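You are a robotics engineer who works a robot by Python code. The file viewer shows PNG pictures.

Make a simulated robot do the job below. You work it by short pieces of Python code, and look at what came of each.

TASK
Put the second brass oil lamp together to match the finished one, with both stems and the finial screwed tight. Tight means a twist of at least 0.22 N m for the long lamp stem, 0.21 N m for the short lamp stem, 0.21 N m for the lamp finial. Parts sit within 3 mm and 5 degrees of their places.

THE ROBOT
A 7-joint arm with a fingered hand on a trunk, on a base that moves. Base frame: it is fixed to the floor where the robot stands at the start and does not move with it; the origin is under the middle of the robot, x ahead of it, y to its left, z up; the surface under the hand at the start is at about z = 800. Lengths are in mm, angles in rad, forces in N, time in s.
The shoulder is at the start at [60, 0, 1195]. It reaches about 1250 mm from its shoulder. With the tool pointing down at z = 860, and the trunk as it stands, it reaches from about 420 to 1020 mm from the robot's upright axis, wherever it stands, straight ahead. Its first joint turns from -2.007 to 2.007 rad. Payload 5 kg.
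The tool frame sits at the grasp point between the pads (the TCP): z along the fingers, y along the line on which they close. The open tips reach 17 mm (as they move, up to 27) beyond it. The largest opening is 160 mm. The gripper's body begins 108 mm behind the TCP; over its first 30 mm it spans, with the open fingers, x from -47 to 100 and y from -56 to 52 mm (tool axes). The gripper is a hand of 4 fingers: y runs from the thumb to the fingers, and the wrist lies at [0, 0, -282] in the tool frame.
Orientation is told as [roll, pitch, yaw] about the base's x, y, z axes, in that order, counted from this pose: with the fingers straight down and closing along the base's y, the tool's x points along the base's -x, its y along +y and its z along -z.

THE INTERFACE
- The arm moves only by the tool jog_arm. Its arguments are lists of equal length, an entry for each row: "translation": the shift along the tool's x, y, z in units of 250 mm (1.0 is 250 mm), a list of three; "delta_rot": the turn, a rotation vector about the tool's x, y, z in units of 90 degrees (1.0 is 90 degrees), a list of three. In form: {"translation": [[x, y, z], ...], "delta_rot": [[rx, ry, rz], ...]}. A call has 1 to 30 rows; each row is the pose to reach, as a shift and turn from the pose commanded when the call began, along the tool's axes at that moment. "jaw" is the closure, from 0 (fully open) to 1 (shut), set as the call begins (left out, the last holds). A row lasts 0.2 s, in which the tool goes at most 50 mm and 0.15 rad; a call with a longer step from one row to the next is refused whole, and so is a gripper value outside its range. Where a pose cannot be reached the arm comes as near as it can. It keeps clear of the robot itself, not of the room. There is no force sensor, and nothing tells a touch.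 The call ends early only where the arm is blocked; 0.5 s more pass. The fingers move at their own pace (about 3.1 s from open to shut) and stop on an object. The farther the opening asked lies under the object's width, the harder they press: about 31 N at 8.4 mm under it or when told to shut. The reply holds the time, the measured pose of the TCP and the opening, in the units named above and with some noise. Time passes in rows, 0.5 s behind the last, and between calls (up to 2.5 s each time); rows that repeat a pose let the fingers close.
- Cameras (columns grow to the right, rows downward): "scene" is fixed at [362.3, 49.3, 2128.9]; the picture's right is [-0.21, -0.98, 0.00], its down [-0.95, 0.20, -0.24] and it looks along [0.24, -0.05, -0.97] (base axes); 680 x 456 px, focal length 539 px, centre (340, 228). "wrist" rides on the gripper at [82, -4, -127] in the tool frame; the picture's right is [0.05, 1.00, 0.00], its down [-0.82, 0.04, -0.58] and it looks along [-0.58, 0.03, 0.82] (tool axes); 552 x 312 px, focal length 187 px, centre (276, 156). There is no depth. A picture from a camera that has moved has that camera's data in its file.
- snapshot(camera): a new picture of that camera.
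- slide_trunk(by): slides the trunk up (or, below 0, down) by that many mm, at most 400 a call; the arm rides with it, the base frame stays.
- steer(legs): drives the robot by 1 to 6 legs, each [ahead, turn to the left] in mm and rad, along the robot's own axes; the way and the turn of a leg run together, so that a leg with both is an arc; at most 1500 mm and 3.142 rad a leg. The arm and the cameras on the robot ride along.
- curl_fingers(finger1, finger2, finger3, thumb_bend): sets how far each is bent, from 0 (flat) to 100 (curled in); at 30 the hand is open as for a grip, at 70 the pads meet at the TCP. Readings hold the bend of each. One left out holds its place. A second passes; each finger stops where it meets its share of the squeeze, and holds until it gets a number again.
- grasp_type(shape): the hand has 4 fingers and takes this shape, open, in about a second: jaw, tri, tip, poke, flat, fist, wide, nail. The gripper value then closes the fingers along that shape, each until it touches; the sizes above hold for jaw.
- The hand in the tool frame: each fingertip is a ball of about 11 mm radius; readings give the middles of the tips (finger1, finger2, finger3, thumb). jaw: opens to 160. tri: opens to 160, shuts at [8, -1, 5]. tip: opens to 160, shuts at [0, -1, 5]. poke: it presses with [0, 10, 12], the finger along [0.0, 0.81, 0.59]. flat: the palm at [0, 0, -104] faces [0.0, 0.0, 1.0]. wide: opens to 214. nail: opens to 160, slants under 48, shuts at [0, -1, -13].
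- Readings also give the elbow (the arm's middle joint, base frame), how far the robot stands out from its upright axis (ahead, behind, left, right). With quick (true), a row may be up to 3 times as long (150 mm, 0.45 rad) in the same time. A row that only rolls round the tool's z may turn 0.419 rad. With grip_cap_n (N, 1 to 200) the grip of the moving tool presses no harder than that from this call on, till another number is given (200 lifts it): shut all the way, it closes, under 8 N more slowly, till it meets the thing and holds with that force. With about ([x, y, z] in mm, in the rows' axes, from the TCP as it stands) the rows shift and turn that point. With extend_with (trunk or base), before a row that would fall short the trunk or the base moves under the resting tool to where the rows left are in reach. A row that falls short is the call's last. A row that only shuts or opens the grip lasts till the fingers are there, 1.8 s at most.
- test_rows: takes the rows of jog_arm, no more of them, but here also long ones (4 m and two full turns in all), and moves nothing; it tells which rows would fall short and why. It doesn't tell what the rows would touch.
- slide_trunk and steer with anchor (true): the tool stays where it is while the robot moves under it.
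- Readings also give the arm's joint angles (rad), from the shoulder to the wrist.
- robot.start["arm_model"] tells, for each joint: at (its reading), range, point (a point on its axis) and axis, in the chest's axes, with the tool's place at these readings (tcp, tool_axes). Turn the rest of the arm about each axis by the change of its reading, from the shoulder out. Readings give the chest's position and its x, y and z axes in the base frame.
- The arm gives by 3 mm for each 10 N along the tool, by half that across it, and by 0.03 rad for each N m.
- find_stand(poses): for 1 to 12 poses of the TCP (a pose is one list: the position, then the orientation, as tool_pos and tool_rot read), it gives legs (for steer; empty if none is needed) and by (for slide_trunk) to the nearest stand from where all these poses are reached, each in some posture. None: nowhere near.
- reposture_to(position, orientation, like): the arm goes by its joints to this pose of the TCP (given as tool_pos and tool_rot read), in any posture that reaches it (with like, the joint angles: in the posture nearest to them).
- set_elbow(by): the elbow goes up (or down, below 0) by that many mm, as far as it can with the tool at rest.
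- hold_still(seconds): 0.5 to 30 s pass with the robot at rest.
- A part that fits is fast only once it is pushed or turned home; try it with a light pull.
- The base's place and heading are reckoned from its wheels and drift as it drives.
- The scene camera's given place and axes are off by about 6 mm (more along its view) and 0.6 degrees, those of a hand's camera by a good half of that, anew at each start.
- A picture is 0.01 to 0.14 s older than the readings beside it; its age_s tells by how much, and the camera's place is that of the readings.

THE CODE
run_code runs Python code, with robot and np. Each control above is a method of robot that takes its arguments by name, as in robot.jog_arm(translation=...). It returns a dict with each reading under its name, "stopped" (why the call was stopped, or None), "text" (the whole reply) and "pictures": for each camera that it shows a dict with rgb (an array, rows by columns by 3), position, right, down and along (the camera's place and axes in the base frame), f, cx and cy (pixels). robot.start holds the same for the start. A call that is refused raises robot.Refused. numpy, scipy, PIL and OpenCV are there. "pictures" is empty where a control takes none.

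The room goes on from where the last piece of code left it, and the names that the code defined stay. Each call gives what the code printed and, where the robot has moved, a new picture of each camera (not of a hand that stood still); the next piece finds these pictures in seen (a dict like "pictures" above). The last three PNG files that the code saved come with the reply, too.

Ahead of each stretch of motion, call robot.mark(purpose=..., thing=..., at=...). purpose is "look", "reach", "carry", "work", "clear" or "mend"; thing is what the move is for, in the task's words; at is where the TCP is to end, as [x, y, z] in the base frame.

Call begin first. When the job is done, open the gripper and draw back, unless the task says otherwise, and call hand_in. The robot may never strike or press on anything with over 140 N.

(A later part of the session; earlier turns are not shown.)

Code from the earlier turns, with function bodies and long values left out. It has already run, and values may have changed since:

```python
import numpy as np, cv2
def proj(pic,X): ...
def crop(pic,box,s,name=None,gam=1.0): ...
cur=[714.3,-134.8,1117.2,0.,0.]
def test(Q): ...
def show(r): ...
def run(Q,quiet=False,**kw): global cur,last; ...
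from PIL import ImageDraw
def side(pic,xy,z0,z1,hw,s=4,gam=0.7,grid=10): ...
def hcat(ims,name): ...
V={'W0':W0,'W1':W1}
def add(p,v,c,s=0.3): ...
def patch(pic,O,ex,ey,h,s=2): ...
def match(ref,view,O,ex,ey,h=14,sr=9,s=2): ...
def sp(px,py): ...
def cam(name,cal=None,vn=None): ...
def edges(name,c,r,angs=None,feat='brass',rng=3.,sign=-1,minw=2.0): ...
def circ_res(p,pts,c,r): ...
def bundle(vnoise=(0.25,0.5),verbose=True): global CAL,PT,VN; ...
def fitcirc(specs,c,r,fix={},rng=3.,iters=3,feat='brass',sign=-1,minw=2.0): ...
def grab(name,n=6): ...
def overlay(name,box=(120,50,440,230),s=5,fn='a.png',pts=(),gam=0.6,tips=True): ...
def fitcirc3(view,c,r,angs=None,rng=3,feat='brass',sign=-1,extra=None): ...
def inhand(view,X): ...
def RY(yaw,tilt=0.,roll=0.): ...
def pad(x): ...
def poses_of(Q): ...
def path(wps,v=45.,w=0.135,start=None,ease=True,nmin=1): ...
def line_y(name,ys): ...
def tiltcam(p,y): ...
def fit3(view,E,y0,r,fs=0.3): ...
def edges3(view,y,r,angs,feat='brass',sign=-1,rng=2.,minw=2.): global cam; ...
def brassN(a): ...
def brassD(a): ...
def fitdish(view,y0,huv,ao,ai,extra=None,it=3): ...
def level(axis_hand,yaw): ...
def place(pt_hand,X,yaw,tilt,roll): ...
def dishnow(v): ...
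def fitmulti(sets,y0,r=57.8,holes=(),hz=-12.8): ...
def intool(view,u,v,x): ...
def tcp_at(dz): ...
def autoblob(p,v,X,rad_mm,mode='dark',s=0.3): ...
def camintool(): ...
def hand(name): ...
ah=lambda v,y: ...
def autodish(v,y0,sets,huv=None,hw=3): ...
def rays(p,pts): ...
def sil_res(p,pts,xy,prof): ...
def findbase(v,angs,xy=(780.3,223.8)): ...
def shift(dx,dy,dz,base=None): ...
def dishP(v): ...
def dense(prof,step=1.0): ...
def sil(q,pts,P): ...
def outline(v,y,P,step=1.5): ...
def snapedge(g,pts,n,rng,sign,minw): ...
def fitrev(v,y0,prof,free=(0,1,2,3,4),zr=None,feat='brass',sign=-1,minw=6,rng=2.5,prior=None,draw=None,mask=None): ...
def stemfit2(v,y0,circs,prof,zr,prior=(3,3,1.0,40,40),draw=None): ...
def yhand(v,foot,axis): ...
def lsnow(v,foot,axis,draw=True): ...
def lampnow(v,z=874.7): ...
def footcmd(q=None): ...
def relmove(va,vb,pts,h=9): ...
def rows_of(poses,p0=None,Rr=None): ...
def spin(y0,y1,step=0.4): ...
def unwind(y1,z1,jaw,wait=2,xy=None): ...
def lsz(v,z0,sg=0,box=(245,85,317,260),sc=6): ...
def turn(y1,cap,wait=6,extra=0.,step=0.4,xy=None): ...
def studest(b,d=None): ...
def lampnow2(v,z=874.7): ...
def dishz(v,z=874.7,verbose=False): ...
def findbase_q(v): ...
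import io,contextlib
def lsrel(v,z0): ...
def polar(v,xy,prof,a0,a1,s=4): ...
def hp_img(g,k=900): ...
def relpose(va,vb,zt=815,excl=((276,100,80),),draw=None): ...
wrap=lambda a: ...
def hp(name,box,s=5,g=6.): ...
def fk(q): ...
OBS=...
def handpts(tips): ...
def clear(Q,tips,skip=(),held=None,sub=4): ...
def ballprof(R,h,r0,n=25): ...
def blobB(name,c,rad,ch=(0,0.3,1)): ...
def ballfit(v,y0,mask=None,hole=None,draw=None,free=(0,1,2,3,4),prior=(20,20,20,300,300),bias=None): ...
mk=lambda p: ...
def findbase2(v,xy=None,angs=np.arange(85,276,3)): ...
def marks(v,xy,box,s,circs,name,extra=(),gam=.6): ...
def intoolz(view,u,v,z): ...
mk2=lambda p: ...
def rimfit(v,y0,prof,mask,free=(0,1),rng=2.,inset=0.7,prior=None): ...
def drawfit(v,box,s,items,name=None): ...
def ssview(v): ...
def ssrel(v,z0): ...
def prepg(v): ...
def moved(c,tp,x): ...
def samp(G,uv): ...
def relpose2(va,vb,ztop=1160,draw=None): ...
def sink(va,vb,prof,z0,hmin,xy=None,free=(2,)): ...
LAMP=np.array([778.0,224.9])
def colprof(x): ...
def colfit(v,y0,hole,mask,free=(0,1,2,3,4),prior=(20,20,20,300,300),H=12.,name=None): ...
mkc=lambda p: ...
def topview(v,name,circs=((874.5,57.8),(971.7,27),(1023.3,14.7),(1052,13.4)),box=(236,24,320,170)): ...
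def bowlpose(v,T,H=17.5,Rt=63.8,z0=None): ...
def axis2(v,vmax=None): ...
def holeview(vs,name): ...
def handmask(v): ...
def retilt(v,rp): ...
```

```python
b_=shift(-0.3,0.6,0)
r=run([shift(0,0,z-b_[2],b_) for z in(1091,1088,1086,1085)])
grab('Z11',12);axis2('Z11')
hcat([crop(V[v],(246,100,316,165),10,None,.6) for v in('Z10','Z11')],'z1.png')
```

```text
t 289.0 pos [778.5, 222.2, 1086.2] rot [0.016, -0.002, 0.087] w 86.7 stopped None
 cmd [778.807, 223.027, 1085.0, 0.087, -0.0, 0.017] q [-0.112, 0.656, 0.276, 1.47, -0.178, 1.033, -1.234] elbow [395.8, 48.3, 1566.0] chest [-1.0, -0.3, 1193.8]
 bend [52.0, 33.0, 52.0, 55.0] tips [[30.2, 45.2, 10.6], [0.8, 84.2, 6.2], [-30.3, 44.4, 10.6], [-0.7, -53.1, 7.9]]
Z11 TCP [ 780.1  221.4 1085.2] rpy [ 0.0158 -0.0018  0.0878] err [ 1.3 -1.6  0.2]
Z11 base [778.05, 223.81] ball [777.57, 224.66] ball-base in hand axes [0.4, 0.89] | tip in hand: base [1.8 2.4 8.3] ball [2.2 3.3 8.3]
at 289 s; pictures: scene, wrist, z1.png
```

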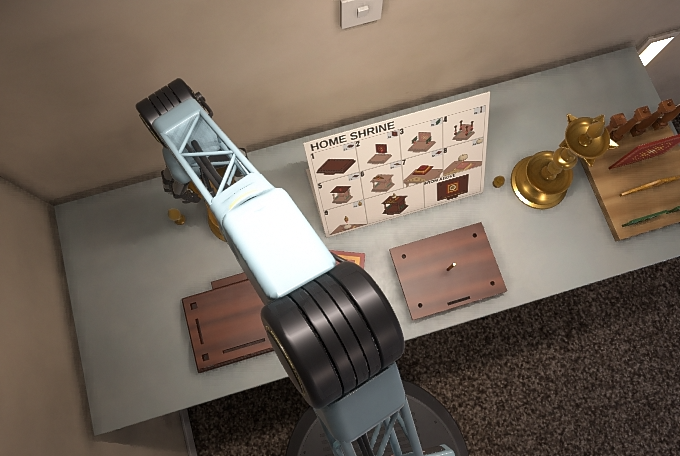

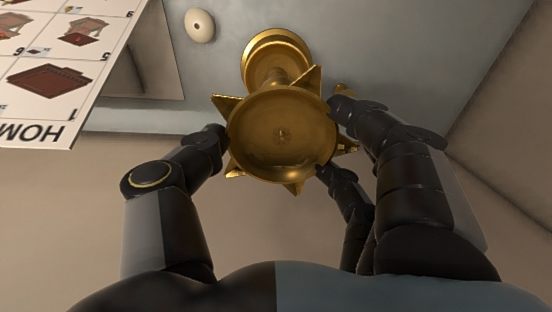

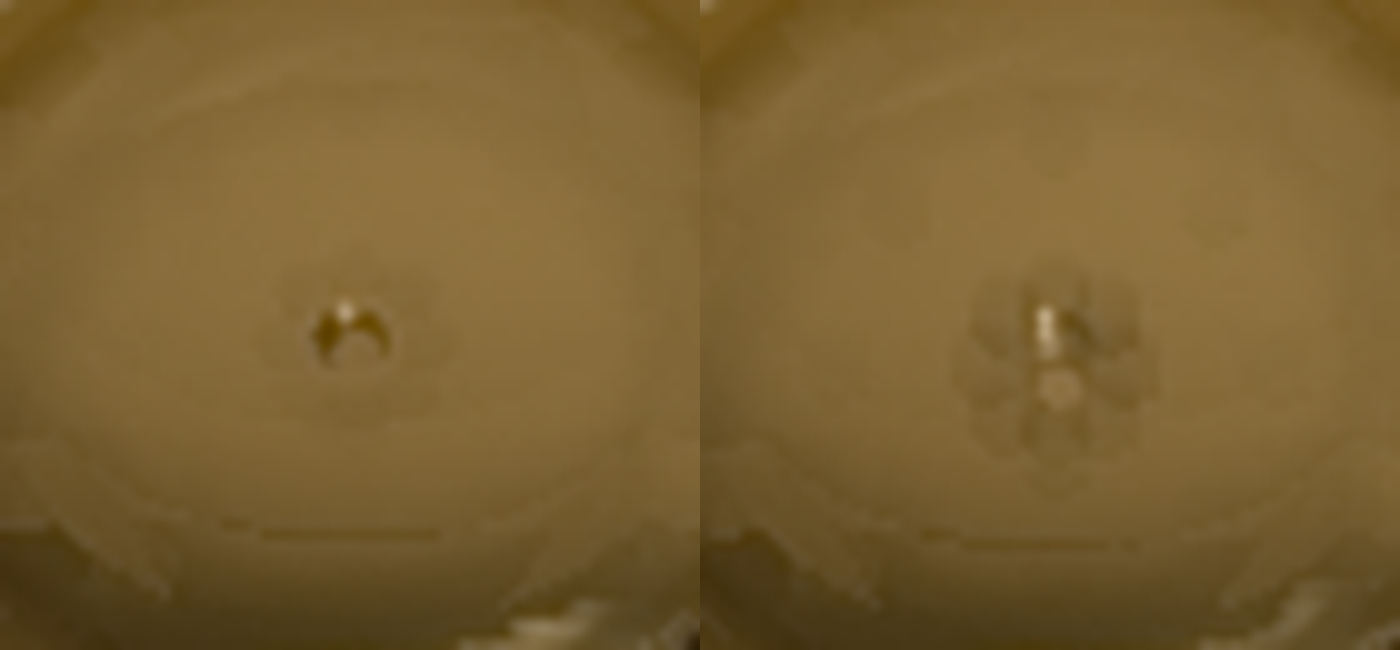

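```python
robot.mark(purpose="clear",thing="oil bowl",at=[778.8,223,1085])
r=robot.grasp_type(shape='tip');last=r;show(r)
grab('Z12',12);axis2('Z12')
hcat([crop(V[v],(196,50,376,205),5,None,.6) for v in('Z11','Z12')],'z1.png')
FP=np.array([797,365.5]);ims=[]
for k in ['Y9','Y10','V1','U0','V8','Y11']:
    c=cam(k);print(k,proj(c,[*FP,850]).round(),np.round(c['position']))
    im=side(c,FP,790,905,20,8,.6);ImageDraw.Draw(im).text((5,25),k,fill=(255,0,0));ims.append(im)
hcat(ims,'ss.png')
```

```text
t 289.9 pos [778.4, 222.5, 1084.8] rot [0.018, -0.002, 0.087] w 158.9 stopped None
 cmd [778.807, 223.027, 1085.0, 0.087, -0.0, 0.017] q [-0.112, 0.66, 0.278, 1.471, -0.176, 1.031, -1.236] elbow [395.6, 52.1, 1563.4] chest [-0.6, -0.1, 1193.7]
 bend [9.0, 30.0, 9.0, 31.0] tips [[30.4, 117.5, -7.7], [-0.6, 90.8, 5.9], [-30.0, 117.0, -7.9], [0.4, -88.2, 6.0]]
Z12 TCP [ 779.8  222.9 1084.4] rpy [ 0.0191 -0.0009  0.0882] err [ 1.  -0.1 -0.6]
Z12 base [777.15, 224.69] ball [776.96, 225.39] ball-base in hand axes [0.13, 0.72] | tip in hand: base [2.5 1.8 7.4] ball [2.6 2.5 7.4]
Y9 [252. 237.] [587. 419. 981.]
Y10 [335.  15.] [ 725.  285. 1285.]
V1 [510. 109.] [ 737.  564. 1003.]
U0 [234. 194.] [ 810.  149. 1046.]
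V8 [367.   0.] [ 730.  293. 1107.]
Y11 [342.  15.] [ 725.  287. 1230.]
at 290 s; pictures: scene, wrist, z1.png, ss.png
```

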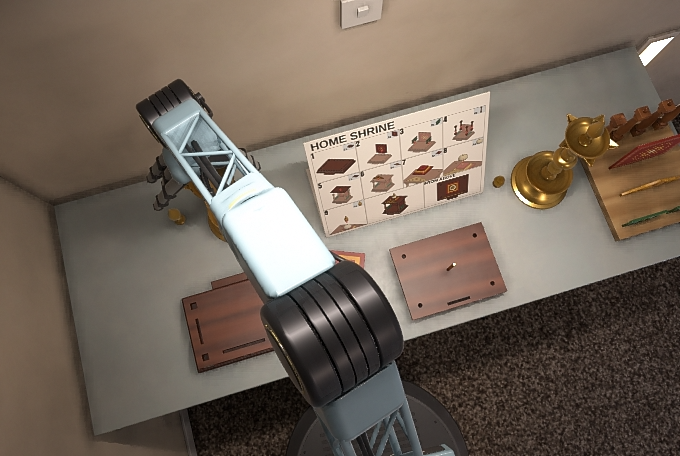

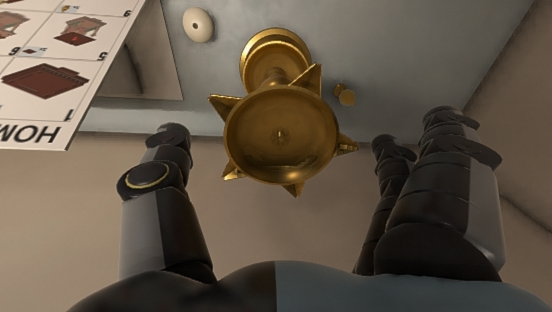

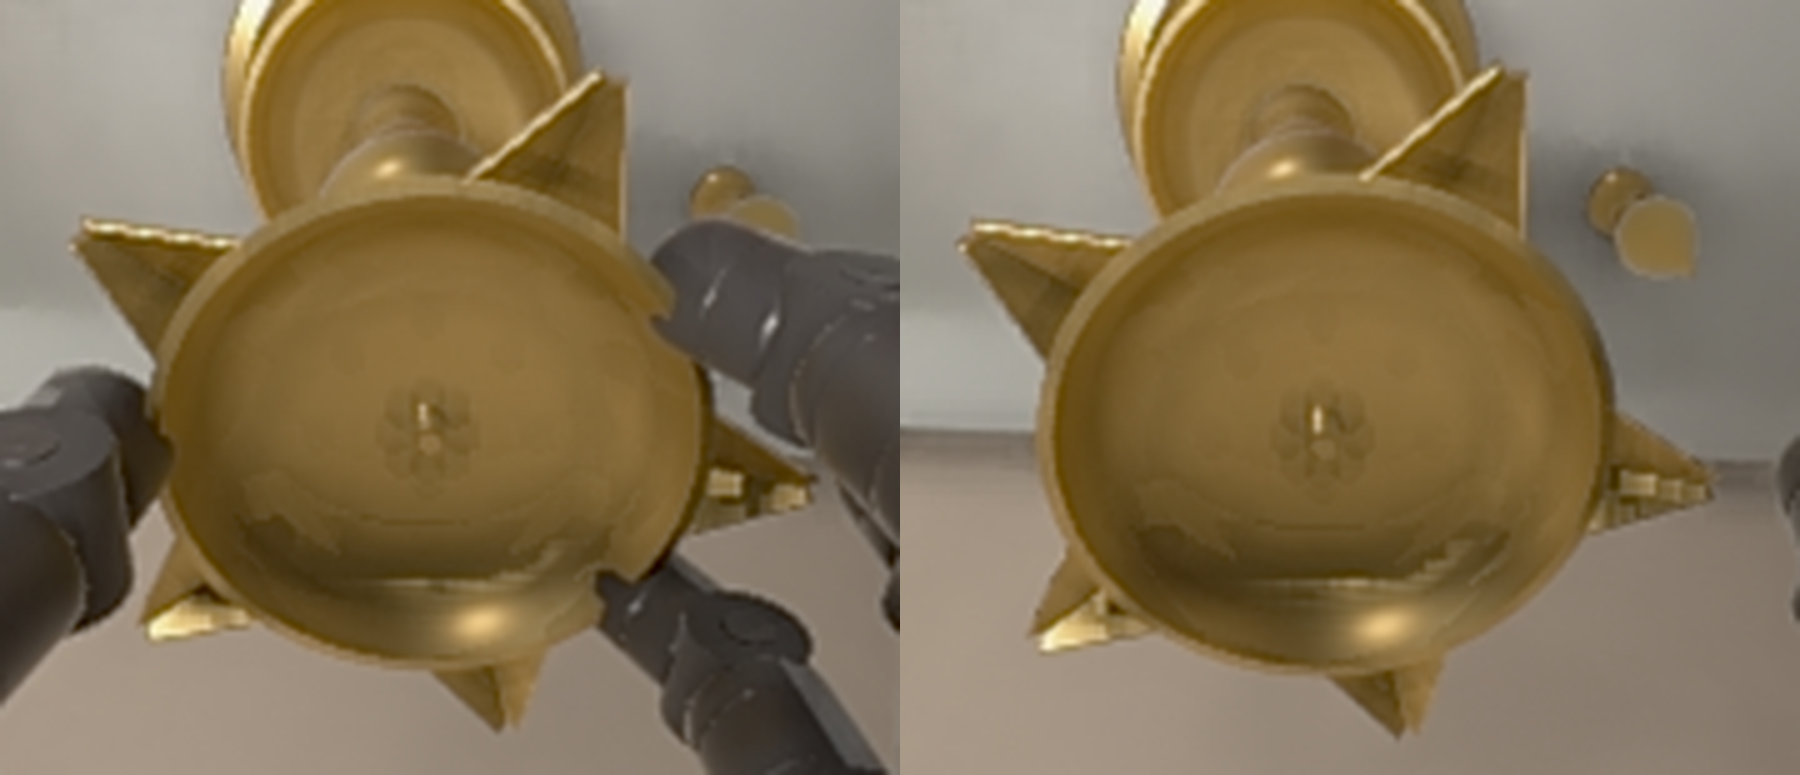

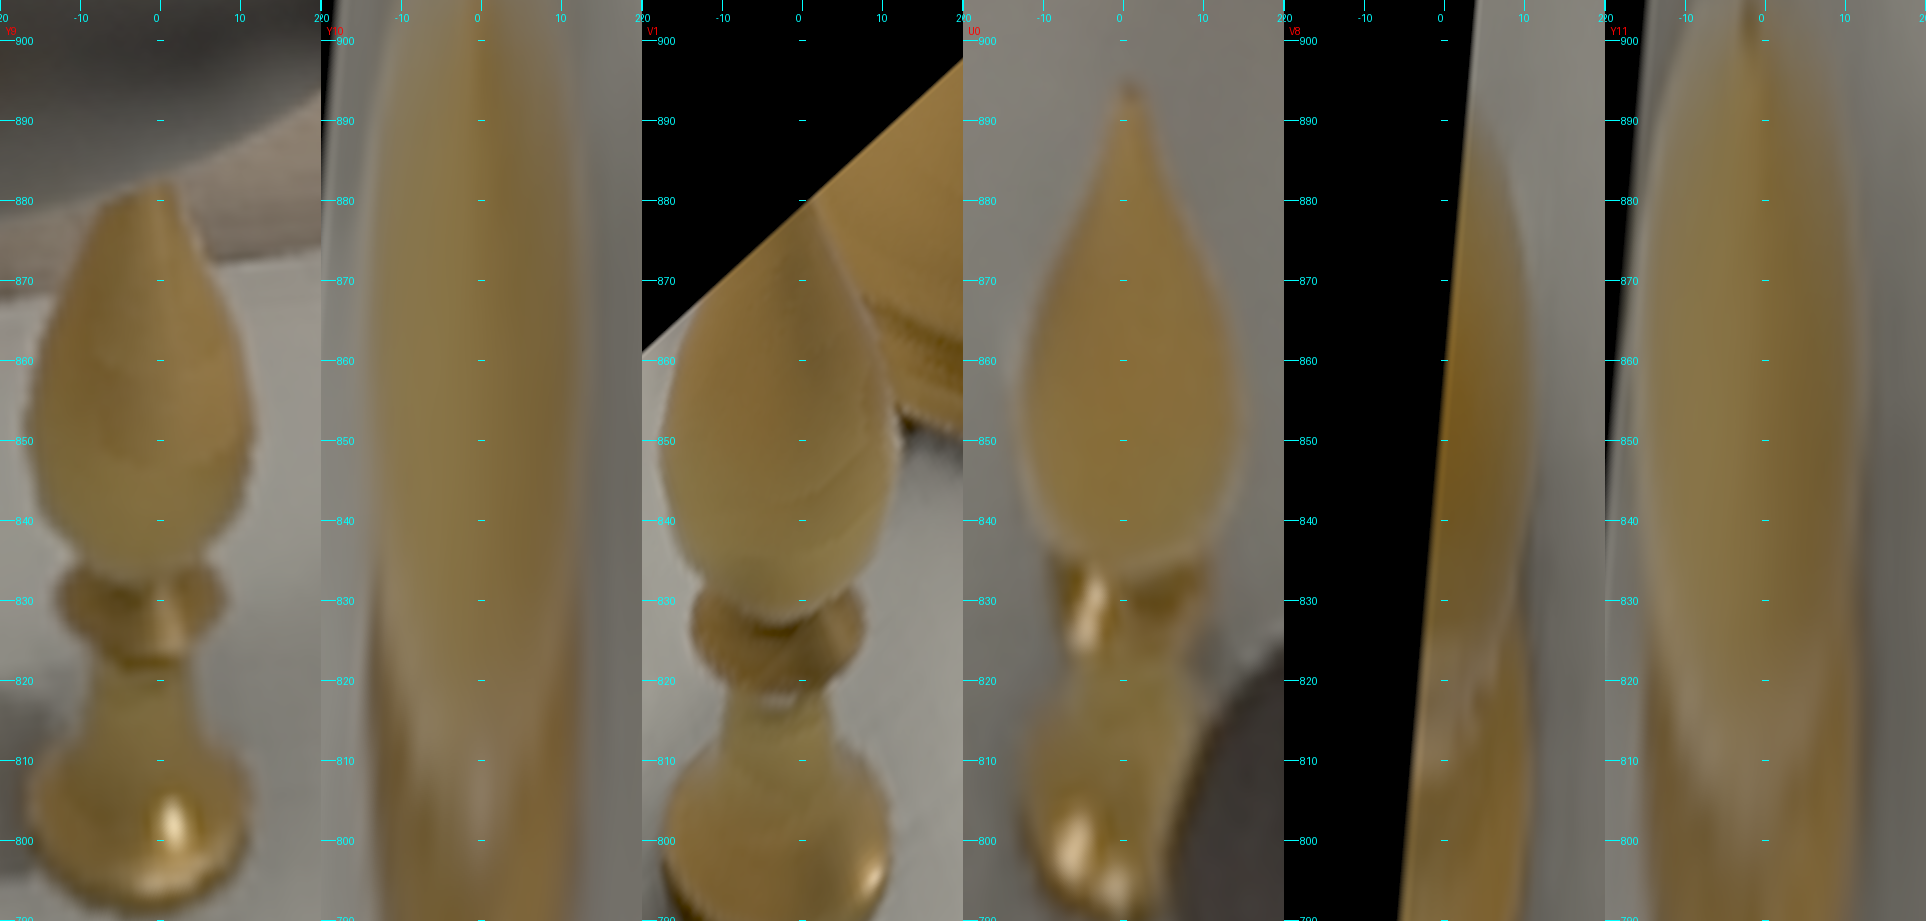

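```python
FN=[(0,13.3),(1.5,14.2),(4,13.6),(8,10),(12,7.4),(16,6.6),(22,6.6),(25,8),(28.5,10.8),(31,9),(34,6.5),(38,9.5),(43,12.6),(47,13.9),(51,14.2),(56,13.6),(62,12.0),(68,9.7),(76,6.2),(85,3.2),(93,0.8)]
ims=[]
for k in('Y9','Y8','V1','U0','Y6'):
    mkf={'Y9':lambda p:p[:,1]<258,'Y8':lambda p:p[:,1]<258,'Y6':lambda p:p[:,1]<258,'V1':lambda p:(p[:,0]<545)&((p[:,0]<495)|(p[:,1]<110)),'U0':lambda p:p[:,1]>176}[k]
    y,im=fitrev(k,[798.5,367.8,801.5,0,0],FN,free=(0,1),draw=6,minw=4,rng=3.5,mask=mkf);ims.append(im)
hcat(ims[:4],'ss.png')
FP=np.array([798.2,367.8]);OBS['finial']=[FP,14.5,801,868];OBS['finialtip']=[FP,7,868,895];OBS['lampbowl']=[LAMP,64,1064,1085]
OBS['lampbase']=[LAMP,74,801,818];OBS['lampdish']=[LAMP,58.5,818,876]
Q=path([[780,232,1128,0.09,0,0.01],[791,395,1125,0.1,0,0],[797,428,1020,0.1,0,0],[798.5,387,930,0.1,0,0],[798.7,369.6,885,0.1,0,0],[798.7,369.2,856.5,0.1,0,0]],v=42)
print(len(Q),test(Q))
tipsfor=lambda w:[[30.2,124.7,-15.2],[0.2,w/2+11,5.7],[-30.3,124.8,-15.5],[0.3,-w/2-13,3.8]]
c0=list(cur)
for i,q in enumerate(Q):
    cur=c0 if i==0 else list(Q[i-1]);w=max(58,160-10*i)
    with contextlib.redirect_stdout(io.StringIO()) as o:clear([q],tipsfor(w))
    print(i,w,' '.join(l.split(' at')[0].strip() for l in o.getvalue().splitlines()[:3]))
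cur=c0
```

```text
Y9 foot [799.75 367.49 801.5 ] tilt [0. 0.] n 85 med 0.37 mean -0.25 | hand foot [-137.04  -23.63   48.12] axis [    2.    -2. -1000.]
Y8 foot [798.51 368.4  801.5 ] tilt [0. 0.] n 68 med 0.37 mean -0.13 | hand foot [-136.11  -23.49   26.84] axis [    1.    -0. -1000.]
V1 foot [798.93 369.24 801.5 ] tilt [0. 0.] n 108 med 0.32 mean -0.17 | hand foot [ 34.86 193.74  70.69] axis [   -2.    -1. -1000.]
U0 foot [797.77 367.03 801.5 ] tilt [0. 0.] n 61 med 0.23 mean -0.18 | hand foot [-130.11  -60.96  113.38] axis [   -0.     1. -1000.]
Y6 foot [800.38 367.53 801.5 ] tilt [0. 0.] n 59 med 0.44 mean -0.23 | hand foot [-136.35  -23.86   16.8 ] axis [    1.     3. -1000.]
14 every row is in reach
fingertips at the last pose, as now bent (base frame): [[757.0, 482.0, 864.0], [789.0, 459.0, 850.0], [816.0, 488.0, 864.0], [807.0, 280.0, 850.0]]
0 160 lampbowl 15 lampcollar 59 lampshort 70
1 150 lampbowl 16 lampcollar 59 lampstud 64
2 140 lampbowl 25 lampstud 37 lampcollar 45
3 130 lampbowl 25 lampstud 34 lampcollar 45
4 120 lampbowl 25 lampstud 46 lampcollar 48
5 110 lampbowl 28 backwall 68 lampcollar 70
6 100 lampbowl 48 backwall 64 lampcollar 94
7 90 lampbowl 53 backwall 62 leftwall 96
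8 80 lampbowl 55 backwall 61 leftwall 95
9 70 lampbowl 42 finialtip 60 backwall 61
10 60 lampbowl 25 finialtip 29 finial 54
11 58 lampbowl 10 finialtip 15 finial 25
12 58 lampbowl 5 finial 13 finialtip 17
13 58 lampbowl 5 finial 13 lampdish 20
at 290 s; pictures: scene, wrist, ss.png
```

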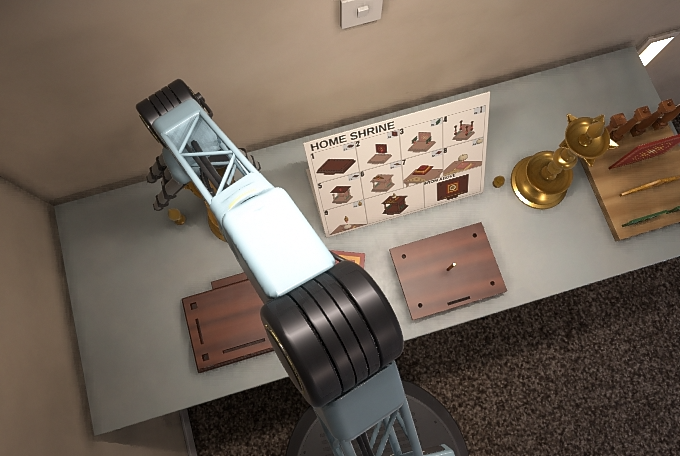

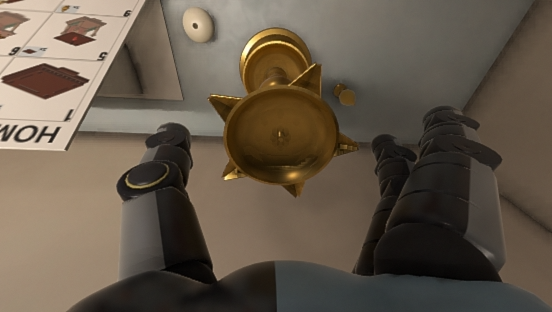

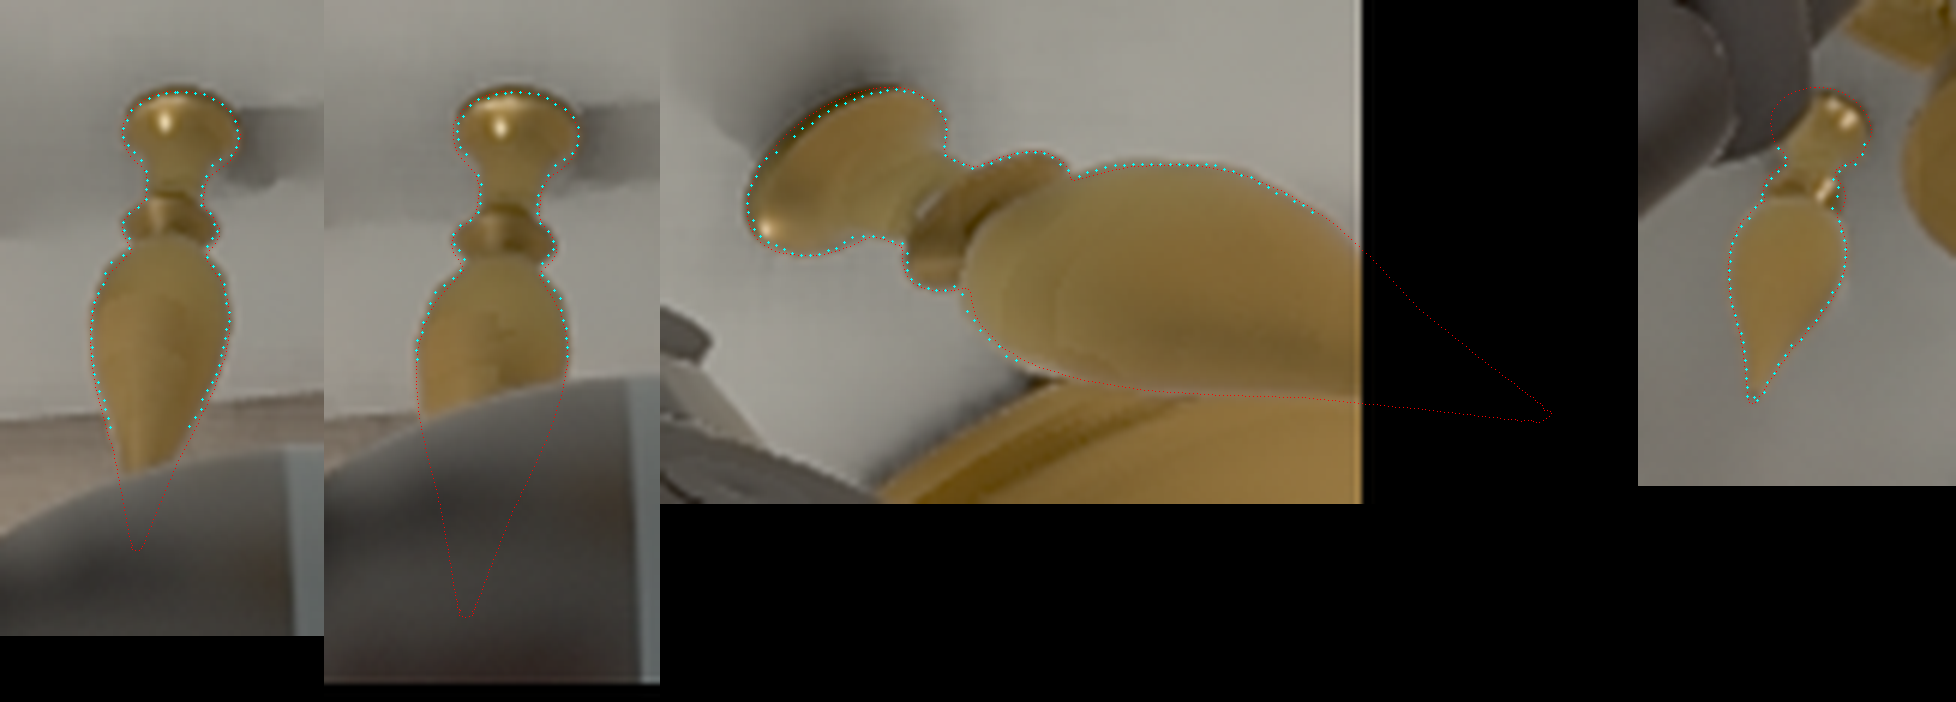

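```python
def clear(Q,tips,skip=(),held=None,sub=4,n=6):
    H=handpts(tips)
    if held is not None:H=np.r_[H,np.array(held,float)]
    Q=np.array([pad(cur)]+[pad(q) for q in Q],float);Q=np.concatenate([Q[:-1]+(Q[1:]-Q[:-1])*k for k in np.arange(1,sub+1)/sub]);best={}
    for q in Q:
        X=q[:3]+H[:,:3]@RY(*q[3:]).T;d={}
        for nm,(c,r_,z0,z1) in OBS.items():
            if nm in skip:continue
            a=np.hypot(*(X[:,:2]-c).T)-r_;b=np.maximum(X[:,2]-z1,z0-X[:,2]);d[nm]=np.where((a>0)&(b>0),np.hypot(a,b),np.maximum(a,b))
        d['backwall']=937-(X[:,1]-224)*0.094-X[:,0];d['leftwall']=660-X[:,1]
        a=np.maximum(X[:,1]-35,-395-X[:,1]);b=np.where(X[:,2]>1066,np.hypot(X[:,2]-1066,np.maximum(812-X[:,0],0)),((X[:,2]-801)*150-(X[:,0]-660)*261)/301)
        d['sheet']=np.where((a>0)&(b>0),np.hypot(a,b),np.maximum(a,b));d['table']=X[:,2]-801.5
        for nm,v_ in d.items():
            m=(v_-H[:,3]);i=m.argmin()
            if nm not in best or m[i]<best[nm][0]:best[nm]=(m[i],q[:4].round(1).tolist(),H[i].round().tolist())
    for nm,(m,q,h) in sorted(best.items(),key=lambda t:t[1][0])[:n]:print('  %s %.0f at'%(nm,m),q,h)
ims=[]
for k,T in (('S10',(781,224.5,914)),('S11',(779,225.5,1070))):
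    c=cam(k);im=side(c,T[:2],T[2]+40,T[2]+380,130,3,.7,20);ims.append(im)
hcat(ims,'wr.png')
crop(V['S10'],(150,110,290,270),7,'wr2.png',.7)
for k in V:
    if k[0]=='S':print(k,end=' ')
```

```text
S0 S1 S2 S3 S4 S5 S6 S7 S8 S9 S10 S11
at 290 s; pictures: wr.png, wr2.png
```

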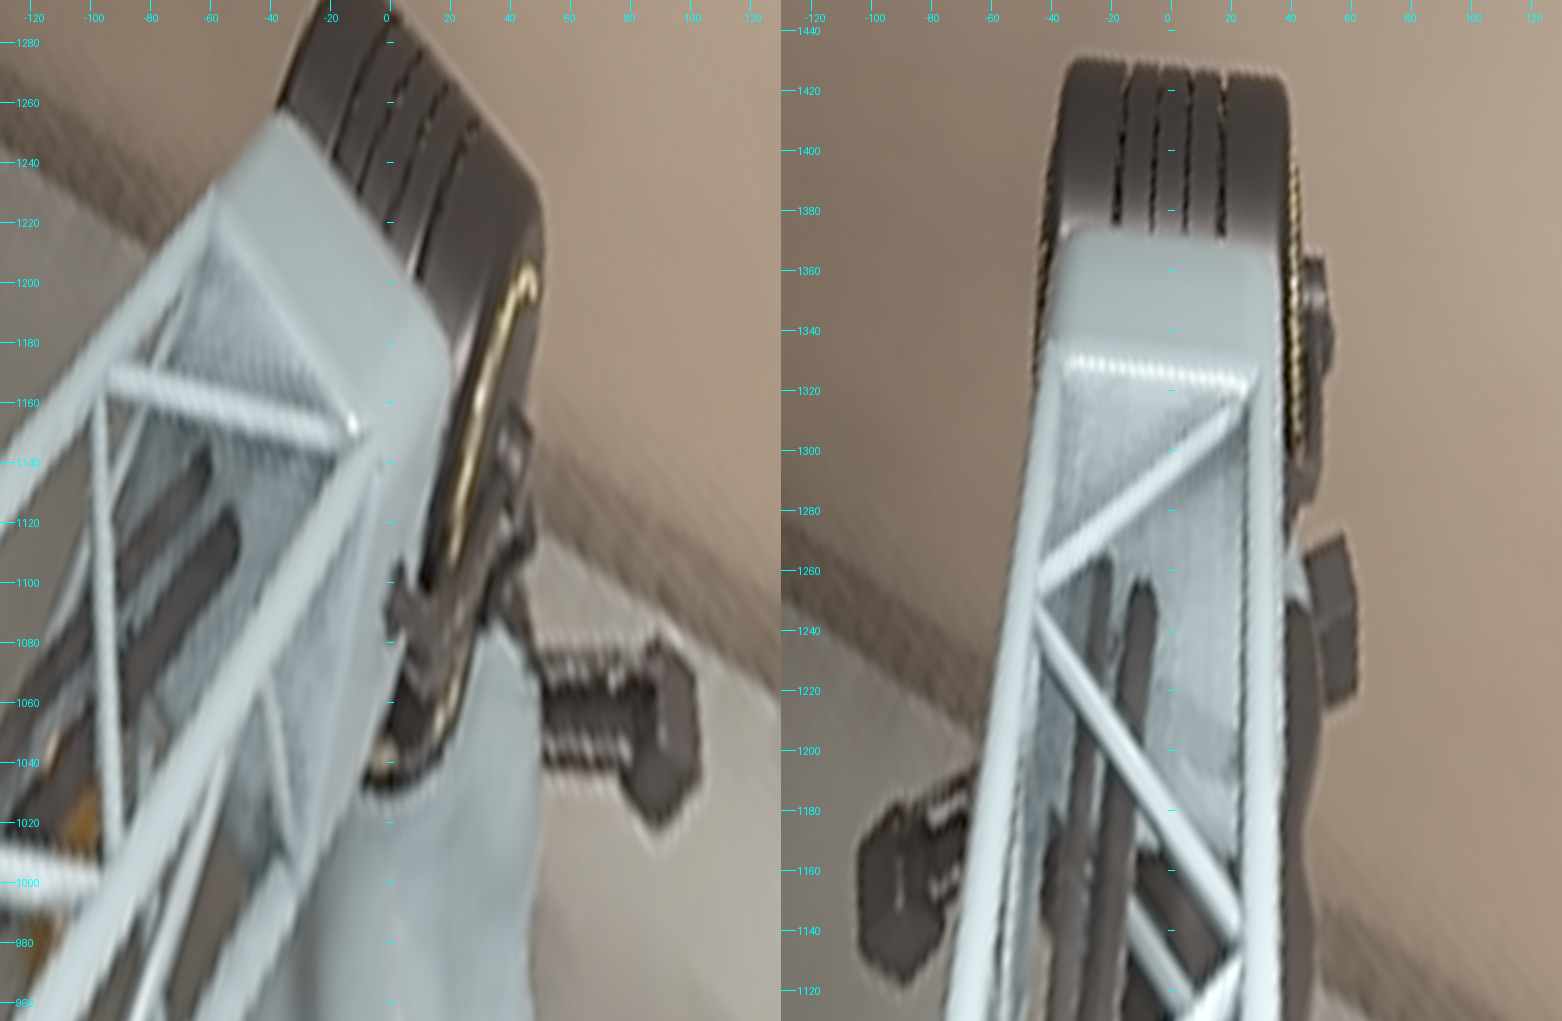

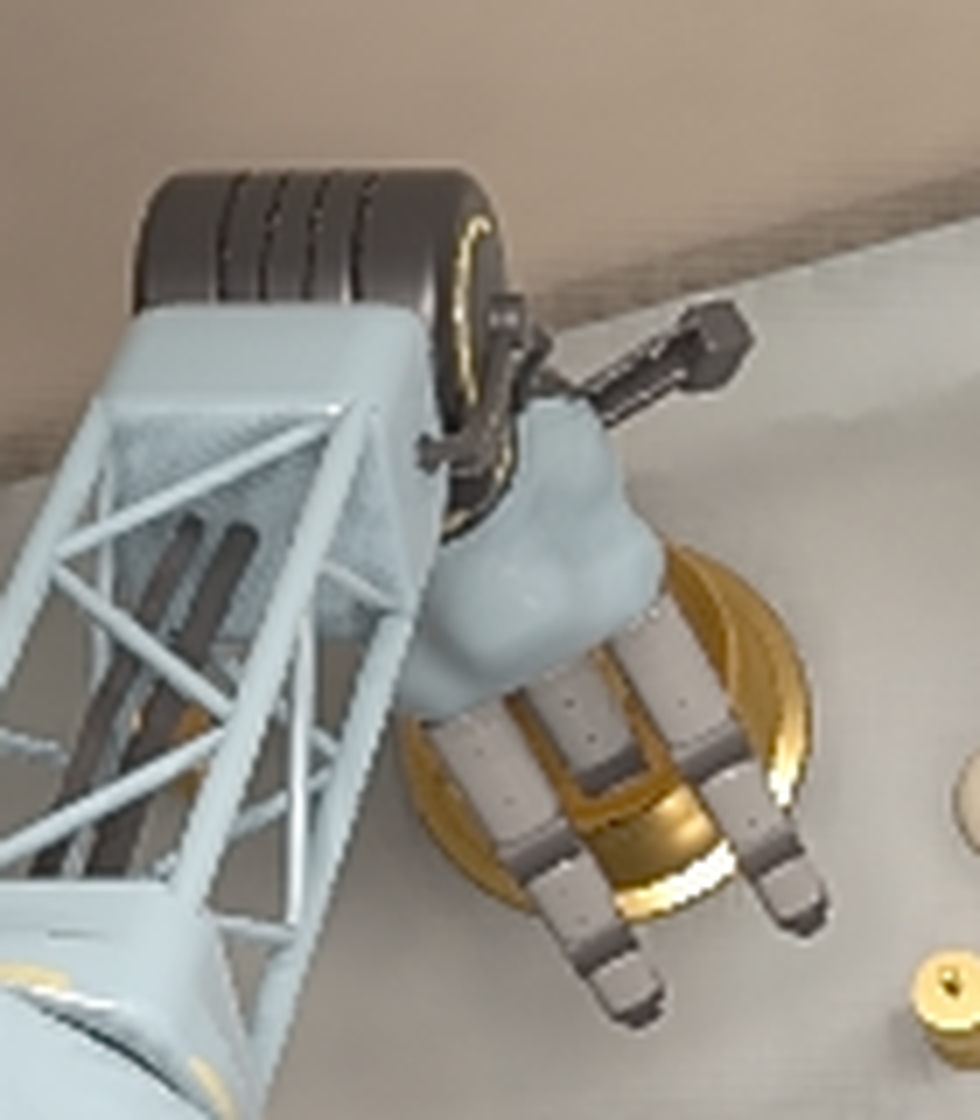

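```python
FP=np.array([798.8,368.0]);OBS['finial'][0]=FP;OBS['finialtip'][0]=FP
_hp=handpts
def handpts(tips):
    P=_hp(tips);P=P[(P[:,3]<59)&~((P[:,3]==10)&(P[:,0]>45)&(np.abs(P[:,1])>30))]
    return np.r_[P,[[0,0,-195,46],[0,0,-230,46],[0,0,-282,62]]]
Q=path([[780,232,1130,0.09,0,0.01],[791,395,1128,0.1,0,0],[797,432,1020,0.1,0,0],[798.8,388,930,0.1,0,0],[799.2,370,885,0.1,0,0],[799.3,369.4,856.5,0.1,0,0]],v=42)
c0=list(cur)
for i,q in enumerate(Q):
    cur=c0 if i==0 else list(Q[i-1]);w=max(58,160-10*i)
    with contextlib.redirect_stdout(io.StringIO()) as o:clear([q],tipsfor(w))
    print(i,w,q[:3].round(),' | '.join(l.split(' at')[0].strip()+' '+l.split('] ')[-1] for l in o.getvalue().splitlines()[:3]))
cur=c0
print(test(Q))
```

```text
0 160 [ 779.  225. 1107.] lampbowl 15 [0.0, 91.0, 6.0, 11.0] | lampcollar 59 [0.0, 91.0, 6.0, 11.0] | lampshort 70 [0.0, 91.0, 6.0, 11.0]
1 150 [ 781.  247. 1130.] lampbowl 16 [0.0, -88.0, 4.0, 13.0] | lampcollar 60 [0.0, -88.0, 4.0, 13.0] | lampstud 66 [0.0, -88.0, 4.0, 13.0]
2 140 [ 784.  286. 1130.] lampbowl 28 [0.0, -83.0, 4.0, 13.0] | lampstud 39 [0.0, -83.0, 4.0, 13.0] | lampcollar 48 [0.0, -83.0, 4.0, 13.0]
3 130 [ 786.  326. 1129.] lampbowl 27 [0.0, -78.0, 4.0, 13.0] | lampstud 36 [0.0, -78.0, 4.0, 13.0] | lampcollar 47 [0.0, -78.0, 4.0, 13.0]
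4 120 [ 789.  366. 1129.] lampbowl 27 [0.0, -73.0, 4.0, 13.0] | lampstud 48 [0.0, -73.0, 4.0, 13.0] | lampcollar 50 [0.0, -73.0, 4.0, 13.0]
5 110 [ 792.  404. 1123.] lampbowl 31 [0.0, -68.0, 4.0, 13.0] | backwall 66 [0.0, 0.0, -282.0, 62.0] | lampcollar 72 [0.0, -68.0, 4.0, 13.0]
6 100 [ 794.  420. 1087.] lampbowl 50 [0.0, -63.0, 4.0, 13.0] | backwall 62 [0.0, 0.0, -282.0, 62.0] | lampcollar 96 [0.0, -63.0, 4.0, 13.0]
7 90 [ 796.  429. 1048.] lampbowl 57 [0.0, -71.0, -48.0, 16.0] | backwall 60 [0.0, 0.0, -282.0, 62.0] | leftwall 92 [-30.0, 125.0, -16.0, 11.0]
8 80 [ 797.  431. 1009.] backwall 58 [0.0, 0.0, -282.0, 62.0] | lampbowl 59 [0.0, -69.0, -48.0, 16.0] | leftwall 91 [-30.0, 125.0, -16.0, 11.0]
9 70 [798. 414. 973.] lampbowl 57 [0.0, -57.0, -70.0, 17.0] | backwall 58 [0.0, 0.0, -282.0, 62.0] | finialtip 61 [0.0, -48.0, 4.0, 13.0]
10 60 [799. 392. 939.] finialtip 29 [0.0, -43.0, 4.0, 13.0] | lampbowl 44 [28.0, -47.0, -140.0, 10.0] | finial 54 [0.0, -43.0, 4.0, 13.0]
11 58 [799. 375. 904.] finialtip 14 [0.0, -42.0, 4.0, 13.0] | finial 25 [0.0, -42.0, 4.0, 13.0] | lampbowl 26 [28.0, -47.0, -165.0, 10.0]
12 58 [799. 370. 872.] finial 13 [0.0, -42.0, 4.0, 13.0] | finialtip 17 [0.0, -42.0, 4.0, 13.0] | lampbowl 25 [28.0, -47.0, -165.0, 10.0]
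13 58 [799. 369. 856.] finial 13 [0.0, -42.0, 4.0, 13.0] | lampdish 20 [0.0, -60.0, -38.0, 15.0] | finialtip 21 [0.0, -42.0, 4.0, 13.0]
every row is in reach
fingertips at the last pose, as now bent (base frame): [[757.0, 483.0, 864.0], [790.0, 460.0, 850.0], [817.0, 488.0, 864.0], [807.0, 281.0, 850.0]]
at 290 s; pictures: scene, wrist
```

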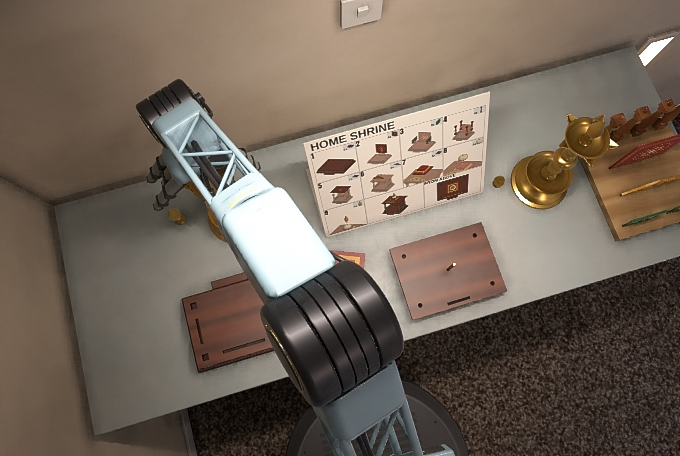

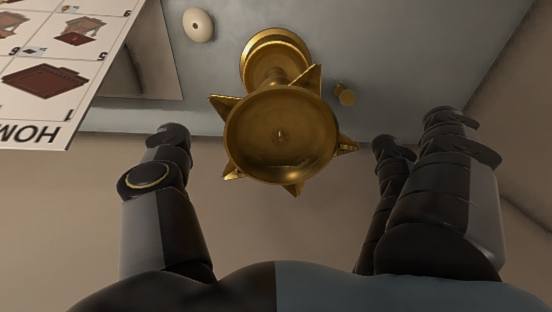

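```python
robot.mark(purpose="reach",thing="lamp finial",at=[799.3,369.4,856.5])
Q=np.r_[[shift(0,0,14)],Q]
r=run(Q,jaw=0.64)
grab('F1',8)
y,im=fitrev('F1',[*FP,801.5,0,0],FN,free=(0,1),draw=7,rng=4,minw=4)
y,im2=fitrev('F1',y,FN,draw=7,minw=4)
hcat([im,im2],'x1.png')
```

```text
t 293.4 pos [796.8, 368.8, 854.7] rot [-0.002, -0.001, 0.1] w 57.8 stopped None
 cmd [799.3, 369.4, 856.5, 0.1, 0.0, 0.0] q [-0.328, 1.052, 0.239, 1.26, -0.278, 0.862, -1.04] elbow [490.0, 153.0, 1406.8] chest [-0.6, 0.0, 1193.7]
 bend [2.0, 56.0, 2.0, 55.0] tips [[29.8, 122.6, -12.9], [-0.2, 39.3, 5.9], [-30.3, 122.9, -12.3], [-0.1, -42.6, 3.6]]
F1 TCP [799.1 367.7 855. ] rpy [-0.0026  0.0006  0.101 ] err [-0.2 -1.7 -1.5]
F1 foot [798.7 368.  801.5] tilt [0. 0.] n 99 med 0.47 mean -0.26 | hand foot [ 0.35  0.46 53.54] axis [    1.    -3. -1000.]
F1 foot [800.07 368.06 798.83] tilt [  5. -17.] n 102 med 0.13 mean 0.04 | hand foot [-1.02  0.39 56.21] axis [   18.    -6. -1000.]
at 293 s; pictures: scene, wrist, x1.png
```

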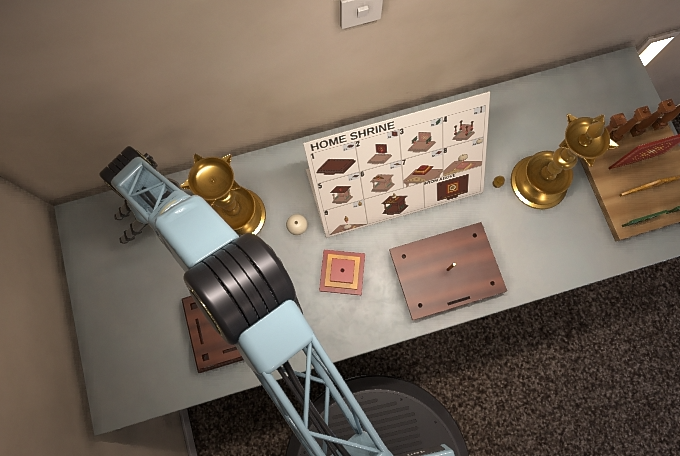

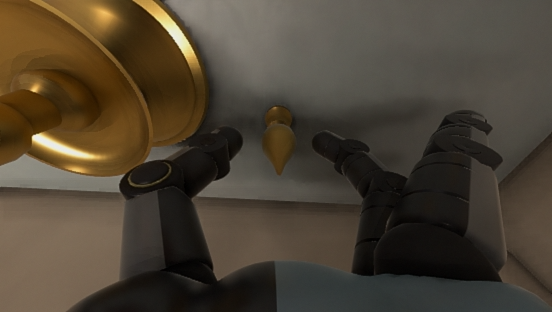

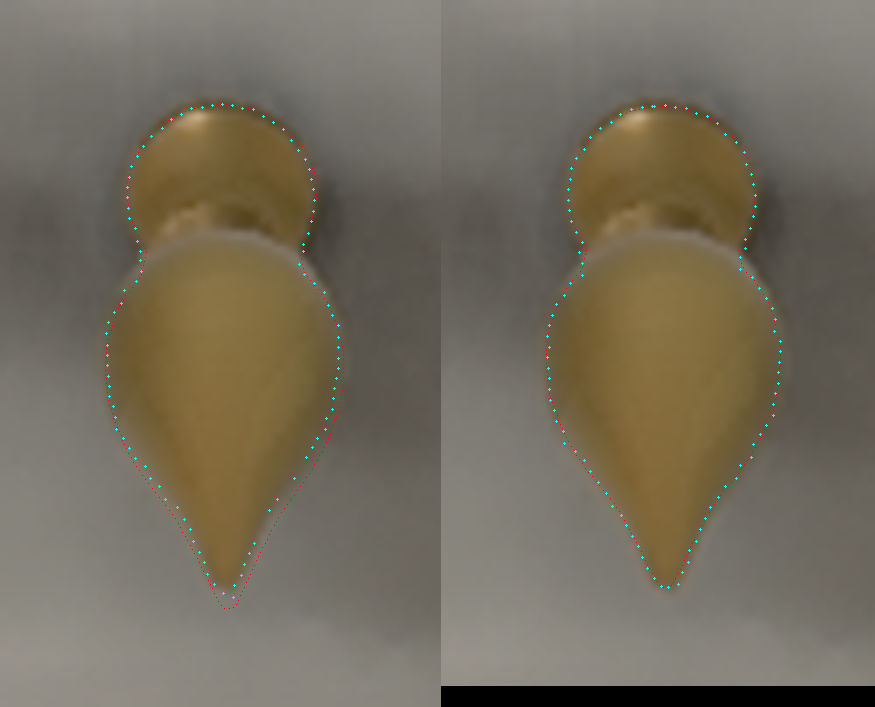

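```python
d=RY(0.1)@np.array([0.2,1.0,0]);c=shift(d[0],d[1],0)
r=run([c]*9,jaw=1.0,grip_cap_n=16)
grab('F2',6)
mkf=lambda p:(p[:,1]<127)|(p[:,1]>153)
yF1=fitrev('F1',[*FP,799,0,0],FN,minw=4,mask=mkf)
y,im=fitrev('F2',yhand('F2',(-1,-1,56),(0.018,0,-1)),FN,draw=7,minw=4,mask=mkf)
robot.mark(purpose="carry",thing="lamp finial",at=[778,225,1125])
r=run([shift(0,0,z) for z in (3,9,16)])
grab('F3',6)
y,im2=fitrev('F3',yhand('F3',(-1,-1,56),(0.018,0,-1)),FN,draw=7,minw=4,mask=mkf)
hcat([im,im2],'x1.png')
```

```text
t 295.7 pos [798.1, 370.4, 853.6] rot [-0.002, -0.001, 0.1] w 26.1 stopped None
 cmd [799.001, 370.375, 856.5, 0.1, 0.0, 0.0] q [-0.33, 1.052, 0.239, 1.26, -0.278, 0.862, -1.04] elbow [488.5, 154.9, 1404.1] chest [-0.6, 0.0, 1193.7]
 bend [16.0, 65.0, 18.0, 63.0] tips [[29.6, 107.2, -1.0], [-0.2, 21.2, 5.8], [-30.3, 102.8, 1.1], [-0.1, -25.9, 3.4]]
F2 TCP [798.1 368.3 854.9] rpy [-0.0014  0.001   0.1011] err [-0.9 -2.1 -1.6]
F1 foot [799.69 367.99 799.88] tilt [  6. -23.] n 65 med 0.18 mean 0.01 | hand foot [-0.64  0.36 55.15] axis [   24.    -6. -1000.]
F2 foot [798.64 367.77 799.89] tilt [ 14. -25.] n 66 med 0.15 mean 0.02 | hand foot [-0.59 -0.47 55.02] axis [   27.   -13. -1000.]
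t 296.9 pos [798.0, 370.0, 870.8] rot [-0.002, -0.001, 0.1] w 26.1 stopped None
 cmd [799.001, 370.375, 872.5, 0.1, 0.0, 0.0] q [-0.328, 1.031, 0.243, 1.264, -0.274, 0.878, -1.042] elbow [482.6, 153.8, 1413.7] chest [-0.5, 0.0, 1193.7]
 bend [26.0, 65.0, 19.0, 63.0] tips [[30.7, 94.7, 4.6], [-0.2, 21.2, 5.8], [-30.0, 101.6, 2.2], [-0.1, -25.9, 3.4]]
F3 TCP [799.1 369.4 870.7] rpy [-0.0012  0.0019  0.1029] err [ 0.1 -0.9 -1.8]
F3 foot [799.4  368.83 816.13] tilt [ 13. -26.] n 66 med 0.21 mean 0.03 | hand foot [-0.33 -0.56 54.61] axis [  30.  -12. -999.]
at 297 s; pictures: scene, wrist, x1.png
```

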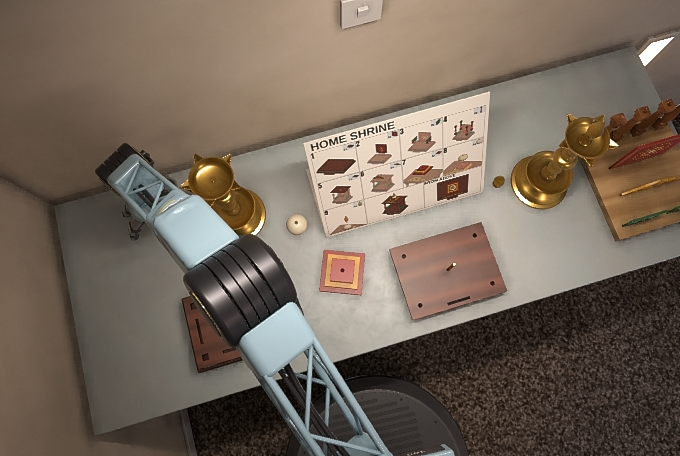

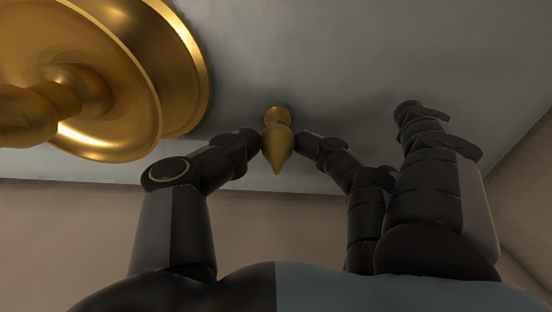

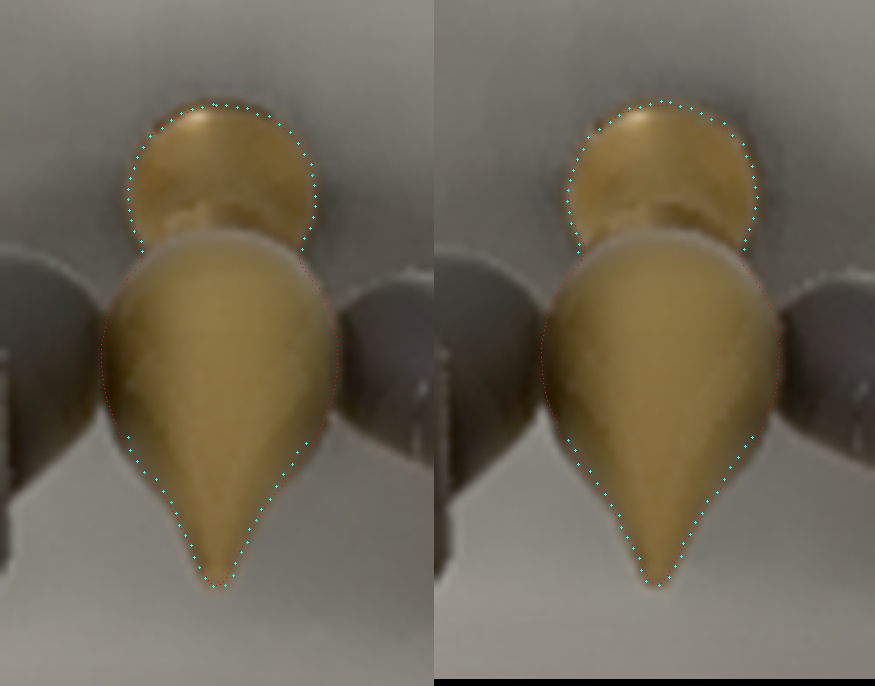

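```python
del OBS['finial'],OBS['finialtip']
ffoot=np.array([0.5,-0.45,53.3])
tgt=place(ffoot,[LAMP[0]+0.4,LAMP[1]+0.2,1082.2],2.05,0,0);print(np.round(tgt,2))
Q=path([[799,395,925,0.1],[797,420,1020,0.45],[791,385,1160,1.15],[781,262,1178,1.8],[tgt[0],tgt[1]+2,1160,2.02],tgt],v=42)
OBS['lampbowlrim']=OBS.pop('lampbowl')
print(len(Q),test(Q));clear(Q[:-2],last['fingertips'],held=[[0,0,40,14],[0,0,5,14]])
r=run(Q)
grab('F4',10);axis2('F4')
crop(V['F4'],(196,20,366,200),6,'f4.png',.6)
```

```text
[ 777.8  225.3 1135.5    2.     0.     0. ]
18 every row is in reach
fingertips at the last pose, as now bent (base frame): [[707.0, 155.0, 1131.0], [758.0, 215.0, 1129.0], [673.0, 205.0, 1133.0], [800.0, 237.0, 1132.0]]
  table 22 at [799.0, 373.0, 877.6, 0.1] [0.0, 0.0, 40.0, 14.0]
  lampbowlrim 31 at [799.0, 375.7, 882.6, 0.1] [28.0, -47.0, -165.0, 10.0]
  lampstud 41 at [778.7, 238.5, 1171.6, 1.9] [0.0, 0.0, 40.0, 14.0]
  lampdish 42 at [799.0, 373.0, 877.6, 0.1] [-0.0, -44.0, -27.0, 15.0]
  lampcollar 53 at [778.7, 238.5, 1171.6, 1.9] [0.0, 0.0, 40.0, 14.0]
  backwall 54 at [794.9, 412.6, 1091.9, 0.7] [-40.0, -47.0, -114.0, 10.0]
t 301.0 pos [778.2, 223.7, 1135.3] rot [-0.001, -0.001, 2.052] w 26.0 stopped None
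 cmd [777.77, 225.336, 1135.5, 2.05, 0.0, 0.0] q [0.148, 0.71, 0.73, 1.422, -0.487, 1.194, -2.985] elbow [409.1, -24.5, 1549.2] chest [-0.7, -0.2, 1193.7]
 bend [27.0, 65.0, 19.0, 63.0] tips [[30.7, 94.7, 4.6], [-0.2, 21.2, 5.8], [-30.0, 101.6, 2.2], [-0.1, -25.9, 3.4]]
F4 TCP [ 778.7  223.3 1135.6] rpy [-0.0007 -0.0009  2.0516] err [ 0.9 -2.   0.1]
F4 base [777.38, 224.62] ball [776.8, 223.91] ball-base in hand axes [0.36, 0.85] | tip in hand: base [-1.7  0.6 58.6] ball [-1.4  1.4 58.6]
at 301 s; pictures: scene, wrist, f4.png
```

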